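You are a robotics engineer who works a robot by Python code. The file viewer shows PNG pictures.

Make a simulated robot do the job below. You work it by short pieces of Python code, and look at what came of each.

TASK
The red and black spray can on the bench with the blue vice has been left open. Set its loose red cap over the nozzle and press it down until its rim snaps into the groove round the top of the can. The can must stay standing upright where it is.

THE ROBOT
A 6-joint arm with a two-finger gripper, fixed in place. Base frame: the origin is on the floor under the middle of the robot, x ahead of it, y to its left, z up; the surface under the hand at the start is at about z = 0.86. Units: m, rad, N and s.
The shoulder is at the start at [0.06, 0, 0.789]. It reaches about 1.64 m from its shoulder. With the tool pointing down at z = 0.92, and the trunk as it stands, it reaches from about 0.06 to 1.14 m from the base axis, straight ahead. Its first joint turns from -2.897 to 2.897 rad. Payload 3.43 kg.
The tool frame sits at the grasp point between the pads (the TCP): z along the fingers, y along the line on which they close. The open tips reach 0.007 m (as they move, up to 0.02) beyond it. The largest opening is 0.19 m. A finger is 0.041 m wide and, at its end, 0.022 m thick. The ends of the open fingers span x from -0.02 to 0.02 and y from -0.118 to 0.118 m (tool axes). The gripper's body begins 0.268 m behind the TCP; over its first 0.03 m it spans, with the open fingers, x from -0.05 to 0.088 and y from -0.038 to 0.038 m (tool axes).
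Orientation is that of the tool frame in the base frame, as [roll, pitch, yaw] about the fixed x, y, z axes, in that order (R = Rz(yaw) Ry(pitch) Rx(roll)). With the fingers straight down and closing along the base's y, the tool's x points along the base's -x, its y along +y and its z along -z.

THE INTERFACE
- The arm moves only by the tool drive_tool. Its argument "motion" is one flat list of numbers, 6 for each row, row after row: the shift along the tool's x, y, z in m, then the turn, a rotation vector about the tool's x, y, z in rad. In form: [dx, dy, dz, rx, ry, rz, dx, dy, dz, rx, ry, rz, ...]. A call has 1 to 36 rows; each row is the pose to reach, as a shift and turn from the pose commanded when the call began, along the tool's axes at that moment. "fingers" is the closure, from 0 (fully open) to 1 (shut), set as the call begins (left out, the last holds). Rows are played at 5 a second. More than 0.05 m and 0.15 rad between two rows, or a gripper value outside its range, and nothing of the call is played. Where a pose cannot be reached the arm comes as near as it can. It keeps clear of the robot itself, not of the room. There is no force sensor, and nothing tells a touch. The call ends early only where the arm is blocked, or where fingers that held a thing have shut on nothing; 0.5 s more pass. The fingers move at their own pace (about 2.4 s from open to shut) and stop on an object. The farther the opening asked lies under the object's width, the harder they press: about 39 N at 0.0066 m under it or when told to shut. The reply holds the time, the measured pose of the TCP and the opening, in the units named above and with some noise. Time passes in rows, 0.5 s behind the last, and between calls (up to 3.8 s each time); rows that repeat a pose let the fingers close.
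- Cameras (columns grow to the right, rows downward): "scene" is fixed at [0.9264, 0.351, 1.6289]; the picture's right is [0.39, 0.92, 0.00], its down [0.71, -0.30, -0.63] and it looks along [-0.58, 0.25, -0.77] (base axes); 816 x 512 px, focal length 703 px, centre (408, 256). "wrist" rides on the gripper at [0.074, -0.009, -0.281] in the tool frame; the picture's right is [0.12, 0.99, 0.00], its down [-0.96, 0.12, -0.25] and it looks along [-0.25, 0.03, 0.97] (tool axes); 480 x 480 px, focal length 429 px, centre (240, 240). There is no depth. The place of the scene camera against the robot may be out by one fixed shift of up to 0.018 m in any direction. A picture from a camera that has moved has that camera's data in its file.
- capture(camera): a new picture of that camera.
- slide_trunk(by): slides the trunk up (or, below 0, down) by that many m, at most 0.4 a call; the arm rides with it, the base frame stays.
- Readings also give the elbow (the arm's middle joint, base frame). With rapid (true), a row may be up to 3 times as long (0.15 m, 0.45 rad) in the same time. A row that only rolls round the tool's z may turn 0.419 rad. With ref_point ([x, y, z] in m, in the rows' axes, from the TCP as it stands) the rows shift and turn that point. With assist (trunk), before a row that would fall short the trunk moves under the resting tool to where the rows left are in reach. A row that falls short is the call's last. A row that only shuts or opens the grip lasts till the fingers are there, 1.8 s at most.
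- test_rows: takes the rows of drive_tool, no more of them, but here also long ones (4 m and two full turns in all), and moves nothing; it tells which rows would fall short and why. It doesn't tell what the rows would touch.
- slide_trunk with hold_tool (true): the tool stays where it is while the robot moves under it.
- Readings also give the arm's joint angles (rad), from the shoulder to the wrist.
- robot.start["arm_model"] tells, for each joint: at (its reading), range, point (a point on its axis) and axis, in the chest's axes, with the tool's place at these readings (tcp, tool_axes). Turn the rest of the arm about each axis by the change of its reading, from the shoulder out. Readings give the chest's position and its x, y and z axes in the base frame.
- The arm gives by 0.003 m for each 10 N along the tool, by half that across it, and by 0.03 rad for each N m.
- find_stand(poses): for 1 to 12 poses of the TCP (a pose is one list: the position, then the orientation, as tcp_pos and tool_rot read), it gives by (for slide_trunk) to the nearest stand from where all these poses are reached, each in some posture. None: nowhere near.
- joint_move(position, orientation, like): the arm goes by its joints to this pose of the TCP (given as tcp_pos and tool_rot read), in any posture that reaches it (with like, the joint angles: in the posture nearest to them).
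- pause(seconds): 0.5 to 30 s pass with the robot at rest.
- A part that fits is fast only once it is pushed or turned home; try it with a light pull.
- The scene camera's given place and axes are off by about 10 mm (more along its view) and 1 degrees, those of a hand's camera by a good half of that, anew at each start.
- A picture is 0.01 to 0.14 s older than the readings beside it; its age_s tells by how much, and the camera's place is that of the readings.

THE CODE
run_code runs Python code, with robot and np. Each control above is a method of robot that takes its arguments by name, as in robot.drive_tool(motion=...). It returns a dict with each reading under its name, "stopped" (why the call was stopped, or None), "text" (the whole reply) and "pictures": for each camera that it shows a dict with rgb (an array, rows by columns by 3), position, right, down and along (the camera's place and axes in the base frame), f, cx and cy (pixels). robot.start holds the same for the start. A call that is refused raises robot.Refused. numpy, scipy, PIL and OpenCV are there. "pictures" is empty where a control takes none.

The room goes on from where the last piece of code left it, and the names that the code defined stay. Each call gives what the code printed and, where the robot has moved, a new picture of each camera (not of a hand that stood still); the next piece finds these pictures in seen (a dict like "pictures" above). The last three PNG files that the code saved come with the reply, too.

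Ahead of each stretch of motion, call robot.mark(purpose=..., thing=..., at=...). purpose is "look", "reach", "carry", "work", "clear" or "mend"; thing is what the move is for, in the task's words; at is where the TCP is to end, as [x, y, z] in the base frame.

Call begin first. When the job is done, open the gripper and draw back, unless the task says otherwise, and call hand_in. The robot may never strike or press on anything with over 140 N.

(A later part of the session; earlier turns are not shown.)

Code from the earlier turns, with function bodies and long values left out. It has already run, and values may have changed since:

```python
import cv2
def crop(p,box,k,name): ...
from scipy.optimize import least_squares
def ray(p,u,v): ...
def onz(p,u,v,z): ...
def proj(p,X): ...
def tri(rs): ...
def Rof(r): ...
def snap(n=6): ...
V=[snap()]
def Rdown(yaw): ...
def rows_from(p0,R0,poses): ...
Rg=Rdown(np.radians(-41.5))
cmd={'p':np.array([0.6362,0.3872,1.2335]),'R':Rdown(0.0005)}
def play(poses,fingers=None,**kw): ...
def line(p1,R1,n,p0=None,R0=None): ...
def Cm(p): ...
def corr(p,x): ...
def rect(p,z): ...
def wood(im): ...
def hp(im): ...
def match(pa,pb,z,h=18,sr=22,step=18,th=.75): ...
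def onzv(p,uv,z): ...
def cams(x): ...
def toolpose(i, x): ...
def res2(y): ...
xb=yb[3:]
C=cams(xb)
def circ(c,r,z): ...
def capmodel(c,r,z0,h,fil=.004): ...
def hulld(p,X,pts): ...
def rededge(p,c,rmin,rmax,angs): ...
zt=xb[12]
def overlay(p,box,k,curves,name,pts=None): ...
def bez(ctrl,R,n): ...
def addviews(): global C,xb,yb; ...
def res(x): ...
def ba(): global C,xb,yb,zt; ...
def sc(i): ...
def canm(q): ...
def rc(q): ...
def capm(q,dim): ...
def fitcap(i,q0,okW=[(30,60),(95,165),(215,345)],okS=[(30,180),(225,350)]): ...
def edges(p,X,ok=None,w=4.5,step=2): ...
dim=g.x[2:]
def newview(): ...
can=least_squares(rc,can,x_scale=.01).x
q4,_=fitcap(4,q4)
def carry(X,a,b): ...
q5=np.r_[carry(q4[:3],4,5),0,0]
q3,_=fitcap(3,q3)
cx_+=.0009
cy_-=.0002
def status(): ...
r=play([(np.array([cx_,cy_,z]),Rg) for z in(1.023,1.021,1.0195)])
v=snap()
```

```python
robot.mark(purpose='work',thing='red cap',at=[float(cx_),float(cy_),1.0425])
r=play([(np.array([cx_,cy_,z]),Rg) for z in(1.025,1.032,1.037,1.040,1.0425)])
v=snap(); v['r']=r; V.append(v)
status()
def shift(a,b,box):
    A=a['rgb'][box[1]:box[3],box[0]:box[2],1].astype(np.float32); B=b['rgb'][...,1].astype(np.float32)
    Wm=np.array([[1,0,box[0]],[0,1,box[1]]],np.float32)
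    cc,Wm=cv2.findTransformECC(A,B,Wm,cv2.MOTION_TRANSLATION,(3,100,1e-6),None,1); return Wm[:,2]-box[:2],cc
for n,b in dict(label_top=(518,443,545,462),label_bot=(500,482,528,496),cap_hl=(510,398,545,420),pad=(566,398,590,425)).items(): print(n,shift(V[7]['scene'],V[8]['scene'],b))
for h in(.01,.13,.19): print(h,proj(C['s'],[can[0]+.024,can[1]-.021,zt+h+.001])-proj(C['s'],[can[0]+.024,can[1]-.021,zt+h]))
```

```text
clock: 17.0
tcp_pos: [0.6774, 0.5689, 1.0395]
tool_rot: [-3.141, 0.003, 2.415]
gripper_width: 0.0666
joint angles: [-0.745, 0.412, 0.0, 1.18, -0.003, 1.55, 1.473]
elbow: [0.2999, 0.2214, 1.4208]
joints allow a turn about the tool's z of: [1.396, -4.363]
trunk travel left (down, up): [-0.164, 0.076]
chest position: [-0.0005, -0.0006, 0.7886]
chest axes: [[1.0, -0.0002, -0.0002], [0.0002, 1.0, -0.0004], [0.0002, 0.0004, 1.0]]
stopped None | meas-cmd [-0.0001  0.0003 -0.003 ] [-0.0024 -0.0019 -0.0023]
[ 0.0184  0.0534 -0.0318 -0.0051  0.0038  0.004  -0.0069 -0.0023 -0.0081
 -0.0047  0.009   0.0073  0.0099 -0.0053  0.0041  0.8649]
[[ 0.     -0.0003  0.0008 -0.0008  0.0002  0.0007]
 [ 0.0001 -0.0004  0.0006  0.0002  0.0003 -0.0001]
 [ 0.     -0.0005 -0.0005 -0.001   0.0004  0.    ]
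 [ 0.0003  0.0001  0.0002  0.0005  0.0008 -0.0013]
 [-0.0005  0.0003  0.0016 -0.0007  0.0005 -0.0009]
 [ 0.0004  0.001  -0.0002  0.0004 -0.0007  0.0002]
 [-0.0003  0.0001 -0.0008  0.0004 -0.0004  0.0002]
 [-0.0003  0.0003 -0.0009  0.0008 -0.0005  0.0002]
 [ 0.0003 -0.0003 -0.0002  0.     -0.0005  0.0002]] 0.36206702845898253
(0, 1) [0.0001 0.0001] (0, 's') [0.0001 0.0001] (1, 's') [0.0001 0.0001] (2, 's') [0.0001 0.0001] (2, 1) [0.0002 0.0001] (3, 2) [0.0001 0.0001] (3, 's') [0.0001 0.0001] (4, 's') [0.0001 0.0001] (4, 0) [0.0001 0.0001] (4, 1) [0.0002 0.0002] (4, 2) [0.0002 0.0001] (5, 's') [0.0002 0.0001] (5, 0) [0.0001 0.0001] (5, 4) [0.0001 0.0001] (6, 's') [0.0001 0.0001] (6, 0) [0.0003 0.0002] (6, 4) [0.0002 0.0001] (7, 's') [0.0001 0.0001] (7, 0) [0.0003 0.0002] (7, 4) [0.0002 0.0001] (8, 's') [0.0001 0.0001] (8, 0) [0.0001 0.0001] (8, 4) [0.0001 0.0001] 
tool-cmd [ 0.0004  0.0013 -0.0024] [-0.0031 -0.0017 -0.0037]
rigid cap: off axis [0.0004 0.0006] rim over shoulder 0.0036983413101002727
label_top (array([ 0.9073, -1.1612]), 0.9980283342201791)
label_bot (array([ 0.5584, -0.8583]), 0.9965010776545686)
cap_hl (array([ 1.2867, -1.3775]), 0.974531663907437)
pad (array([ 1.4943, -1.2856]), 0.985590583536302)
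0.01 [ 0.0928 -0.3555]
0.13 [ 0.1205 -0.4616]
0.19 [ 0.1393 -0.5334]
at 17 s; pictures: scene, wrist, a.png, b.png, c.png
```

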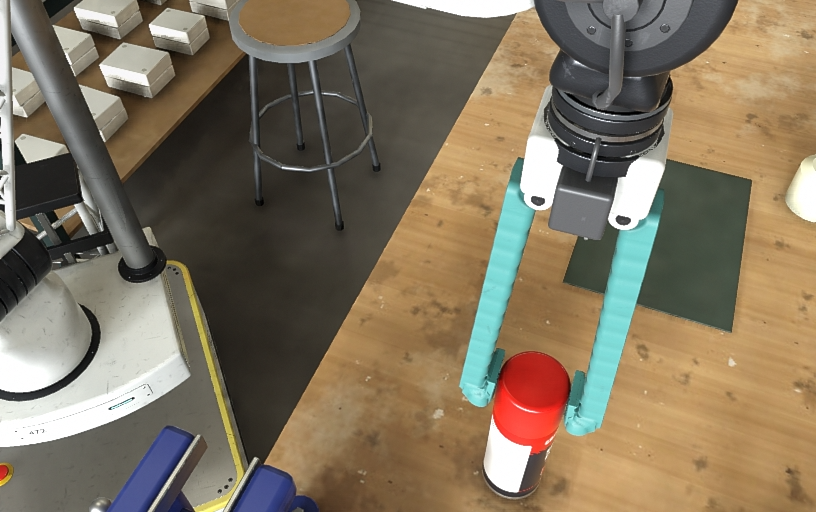

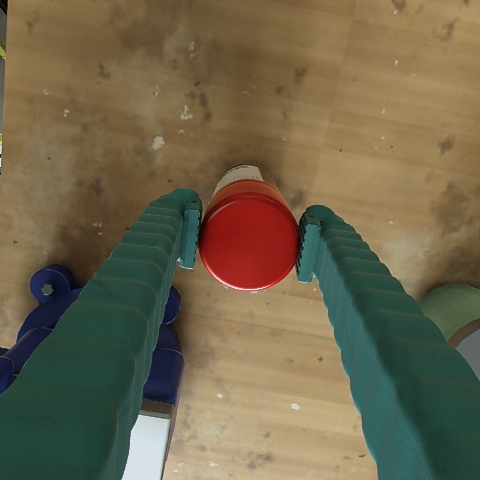

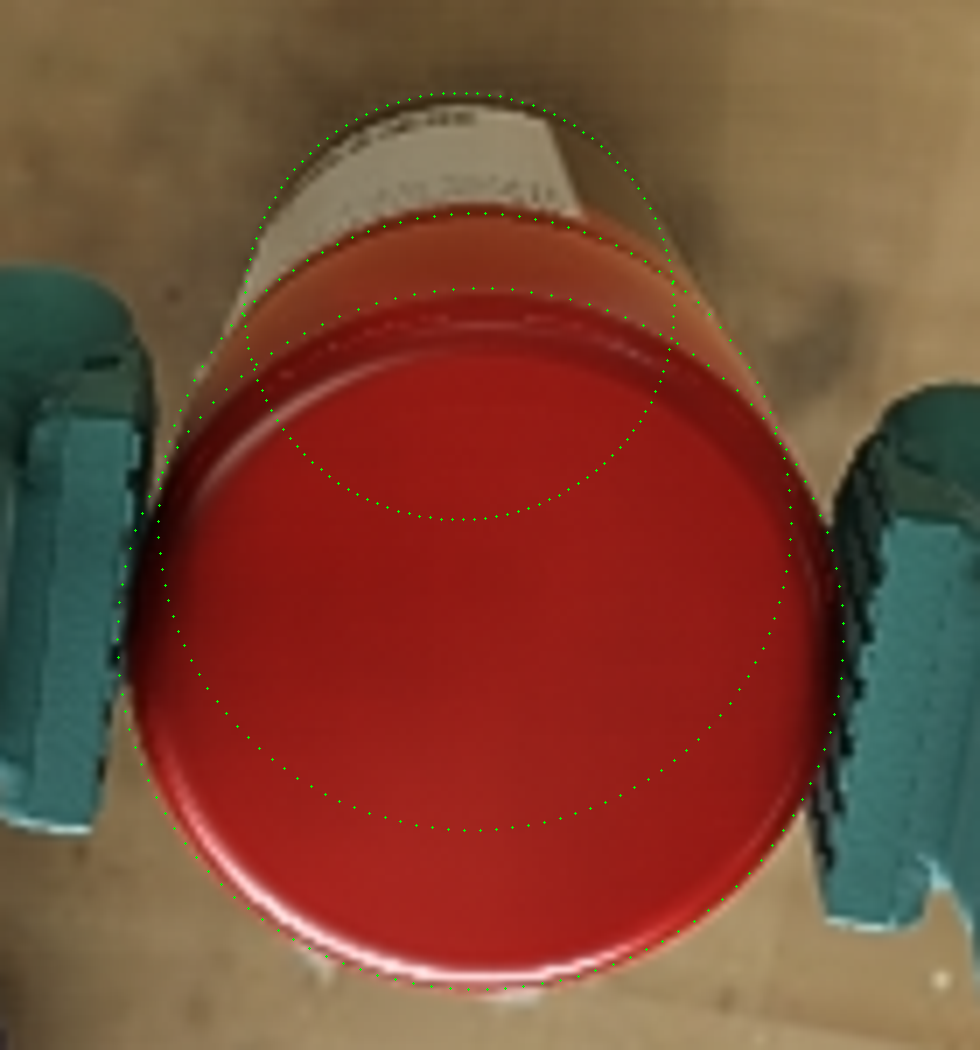

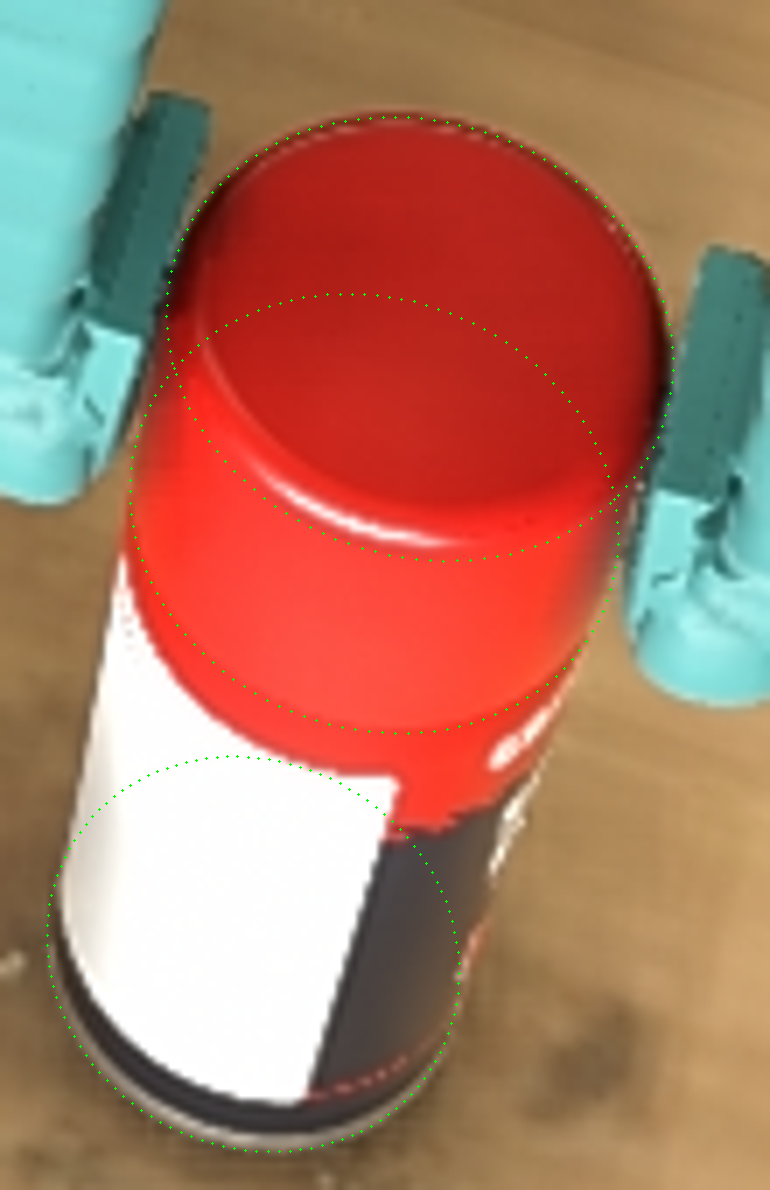

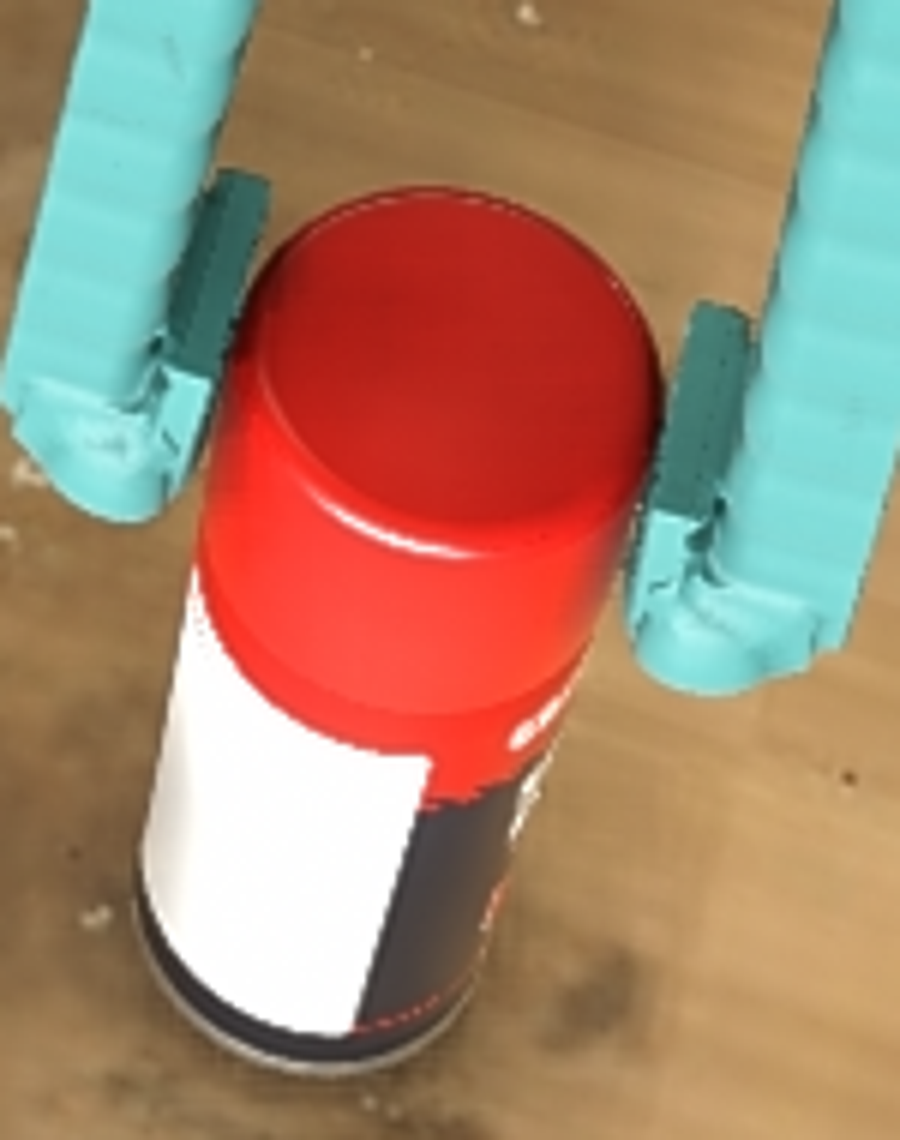

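```python
robot.mark(purpose='work',thing='red cap',at=[float(cx_),float(cy_),1.037])
r=play([(np.array([cx_,cy_,z]),Rg) for z in(1.0395,1.037)])
robot.mark(purpose='clear',thing='red cap',at=[float(cx_),float(cy_),1.19])
pz=cmd['p'].copy()
r=play([(pz,Rg)],fingers=0.5)
if r['gripper_width']>.08:
    r=play(line([cx_,cy_,1.19],Rg,7),fingers=0.0)
v=snap(); v['r']=r; V.append(v)
for n,b in dict(label_top=(518,447,545,462),label_bot=(500,482,528,496)).items(): print(n,shift(V[0]['scene'],V[-1]['scene'],b))
print('cap vs pressed',shift(V[7]['scene'],V[-1]['scene'],(512,348,556,368)))
crop(v['scene'],(460,320,610,510),6,'c.png')
```

```text
clock: 17.9
tcp_pos: [0.6774, 0.5688, 1.0384]
tool_rot: [3.141, 0.005, 2.413]
gripper_width: 0.0666
joint angles: [-0.745, 0.41, 0.0, 1.189, -0.003, 1.543, 1.473]
elbow: [0.2967, 0.2187, 1.4208]
joints allow a turn about the tool's z of: [1.396, -4.363]
trunk travel left (down, up): [-0.164, 0.076]
chest position: [-0.0007, -0.0007, 0.7887]
chest axes: [[1.0, 0.0001, -0.0001], [-0.0001, 1.0, -0.0002], [0.0001, 0.0002, 1.0]]
stopped None | meas-cmd [-0.0001  0.0002  0.0014] [-0.0029 -0.0041 -0.0043]
clock: 18.9
tcp_pos: [0.6776, 0.5692, 1.0382]
tool_rot: [-3.14, 0.005, 2.413]
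gripper_width: 0.0948
joint angles: [-0.745, 0.412, 0.0, 1.187, -0.003, 1.543, 1.473]
elbow: [0.3004, 0.2211, 1.4171]
joints allow a turn about the tool's z of: [1.396, -4.363]
trunk travel left (down, up): [-0.164, 0.076]
chest position: [-0.0006, -0.0007, 0.7886]
chest axes: [[1.0, 0.0, -0.0001], [0.0, 1.0, -0.0003], [0.0001, 0.0003, 1.0]]
stopped None | meas-cmd [0.0001 0.0006 0.0012] [-0.0045 -0.0027 -0.0043]
clock: 20.8
tcp_pos: [0.6785, 0.5685, 1.1893]
tool_rot: [3.139, 0.003, 2.416]
gripper_width: 0.1757
joint angles: [-0.744, 0.476, 0.0, 0.771, -0.002, 1.888, 1.468]
elbow: [0.3306, 0.246, 1.3972]
joints allow a turn about the tool's z of: [1.396, -4.363]
trunk travel left (down, up): [-0.164, 0.076]
chest position: [-0.0007, -0.0006, 0.7886]
chest axes: [[1.0, -0.0001, 0.0], [0.0001, 1.0, -0.0003], [0.0, 0.0003, 1.0]]
stopped None | meas-cmd [ 0.001  -0.0001 -0.0007] [-0.     -0.004  -0.0013]
label_top (array([0.1183, 0.8507]), 0.9980561156180572)
label_bot (array([0.1981, 0.5562]), 0.9918891308121383)
cap vs pressed (array([0.2268, 0.3474]), 0.9859486462323456)
at 21 s; pictures: scene, wrist, c.png
```

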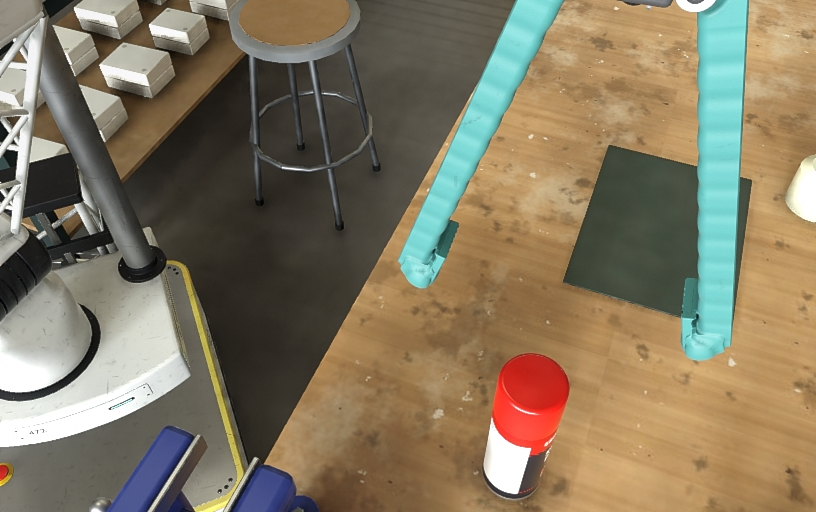

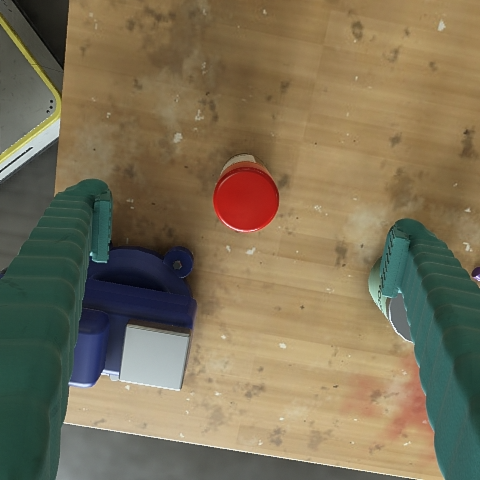

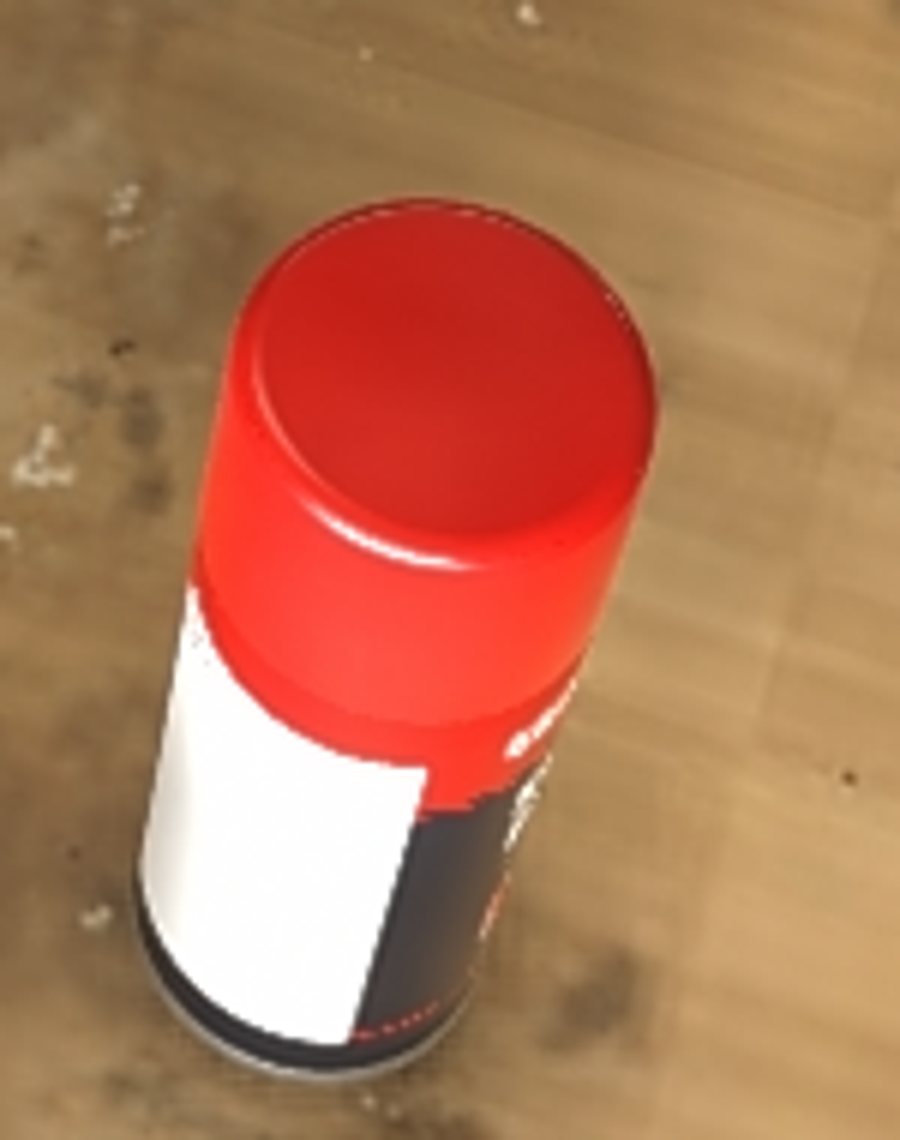

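Request:
hand_in()

```text
Handed in.
```

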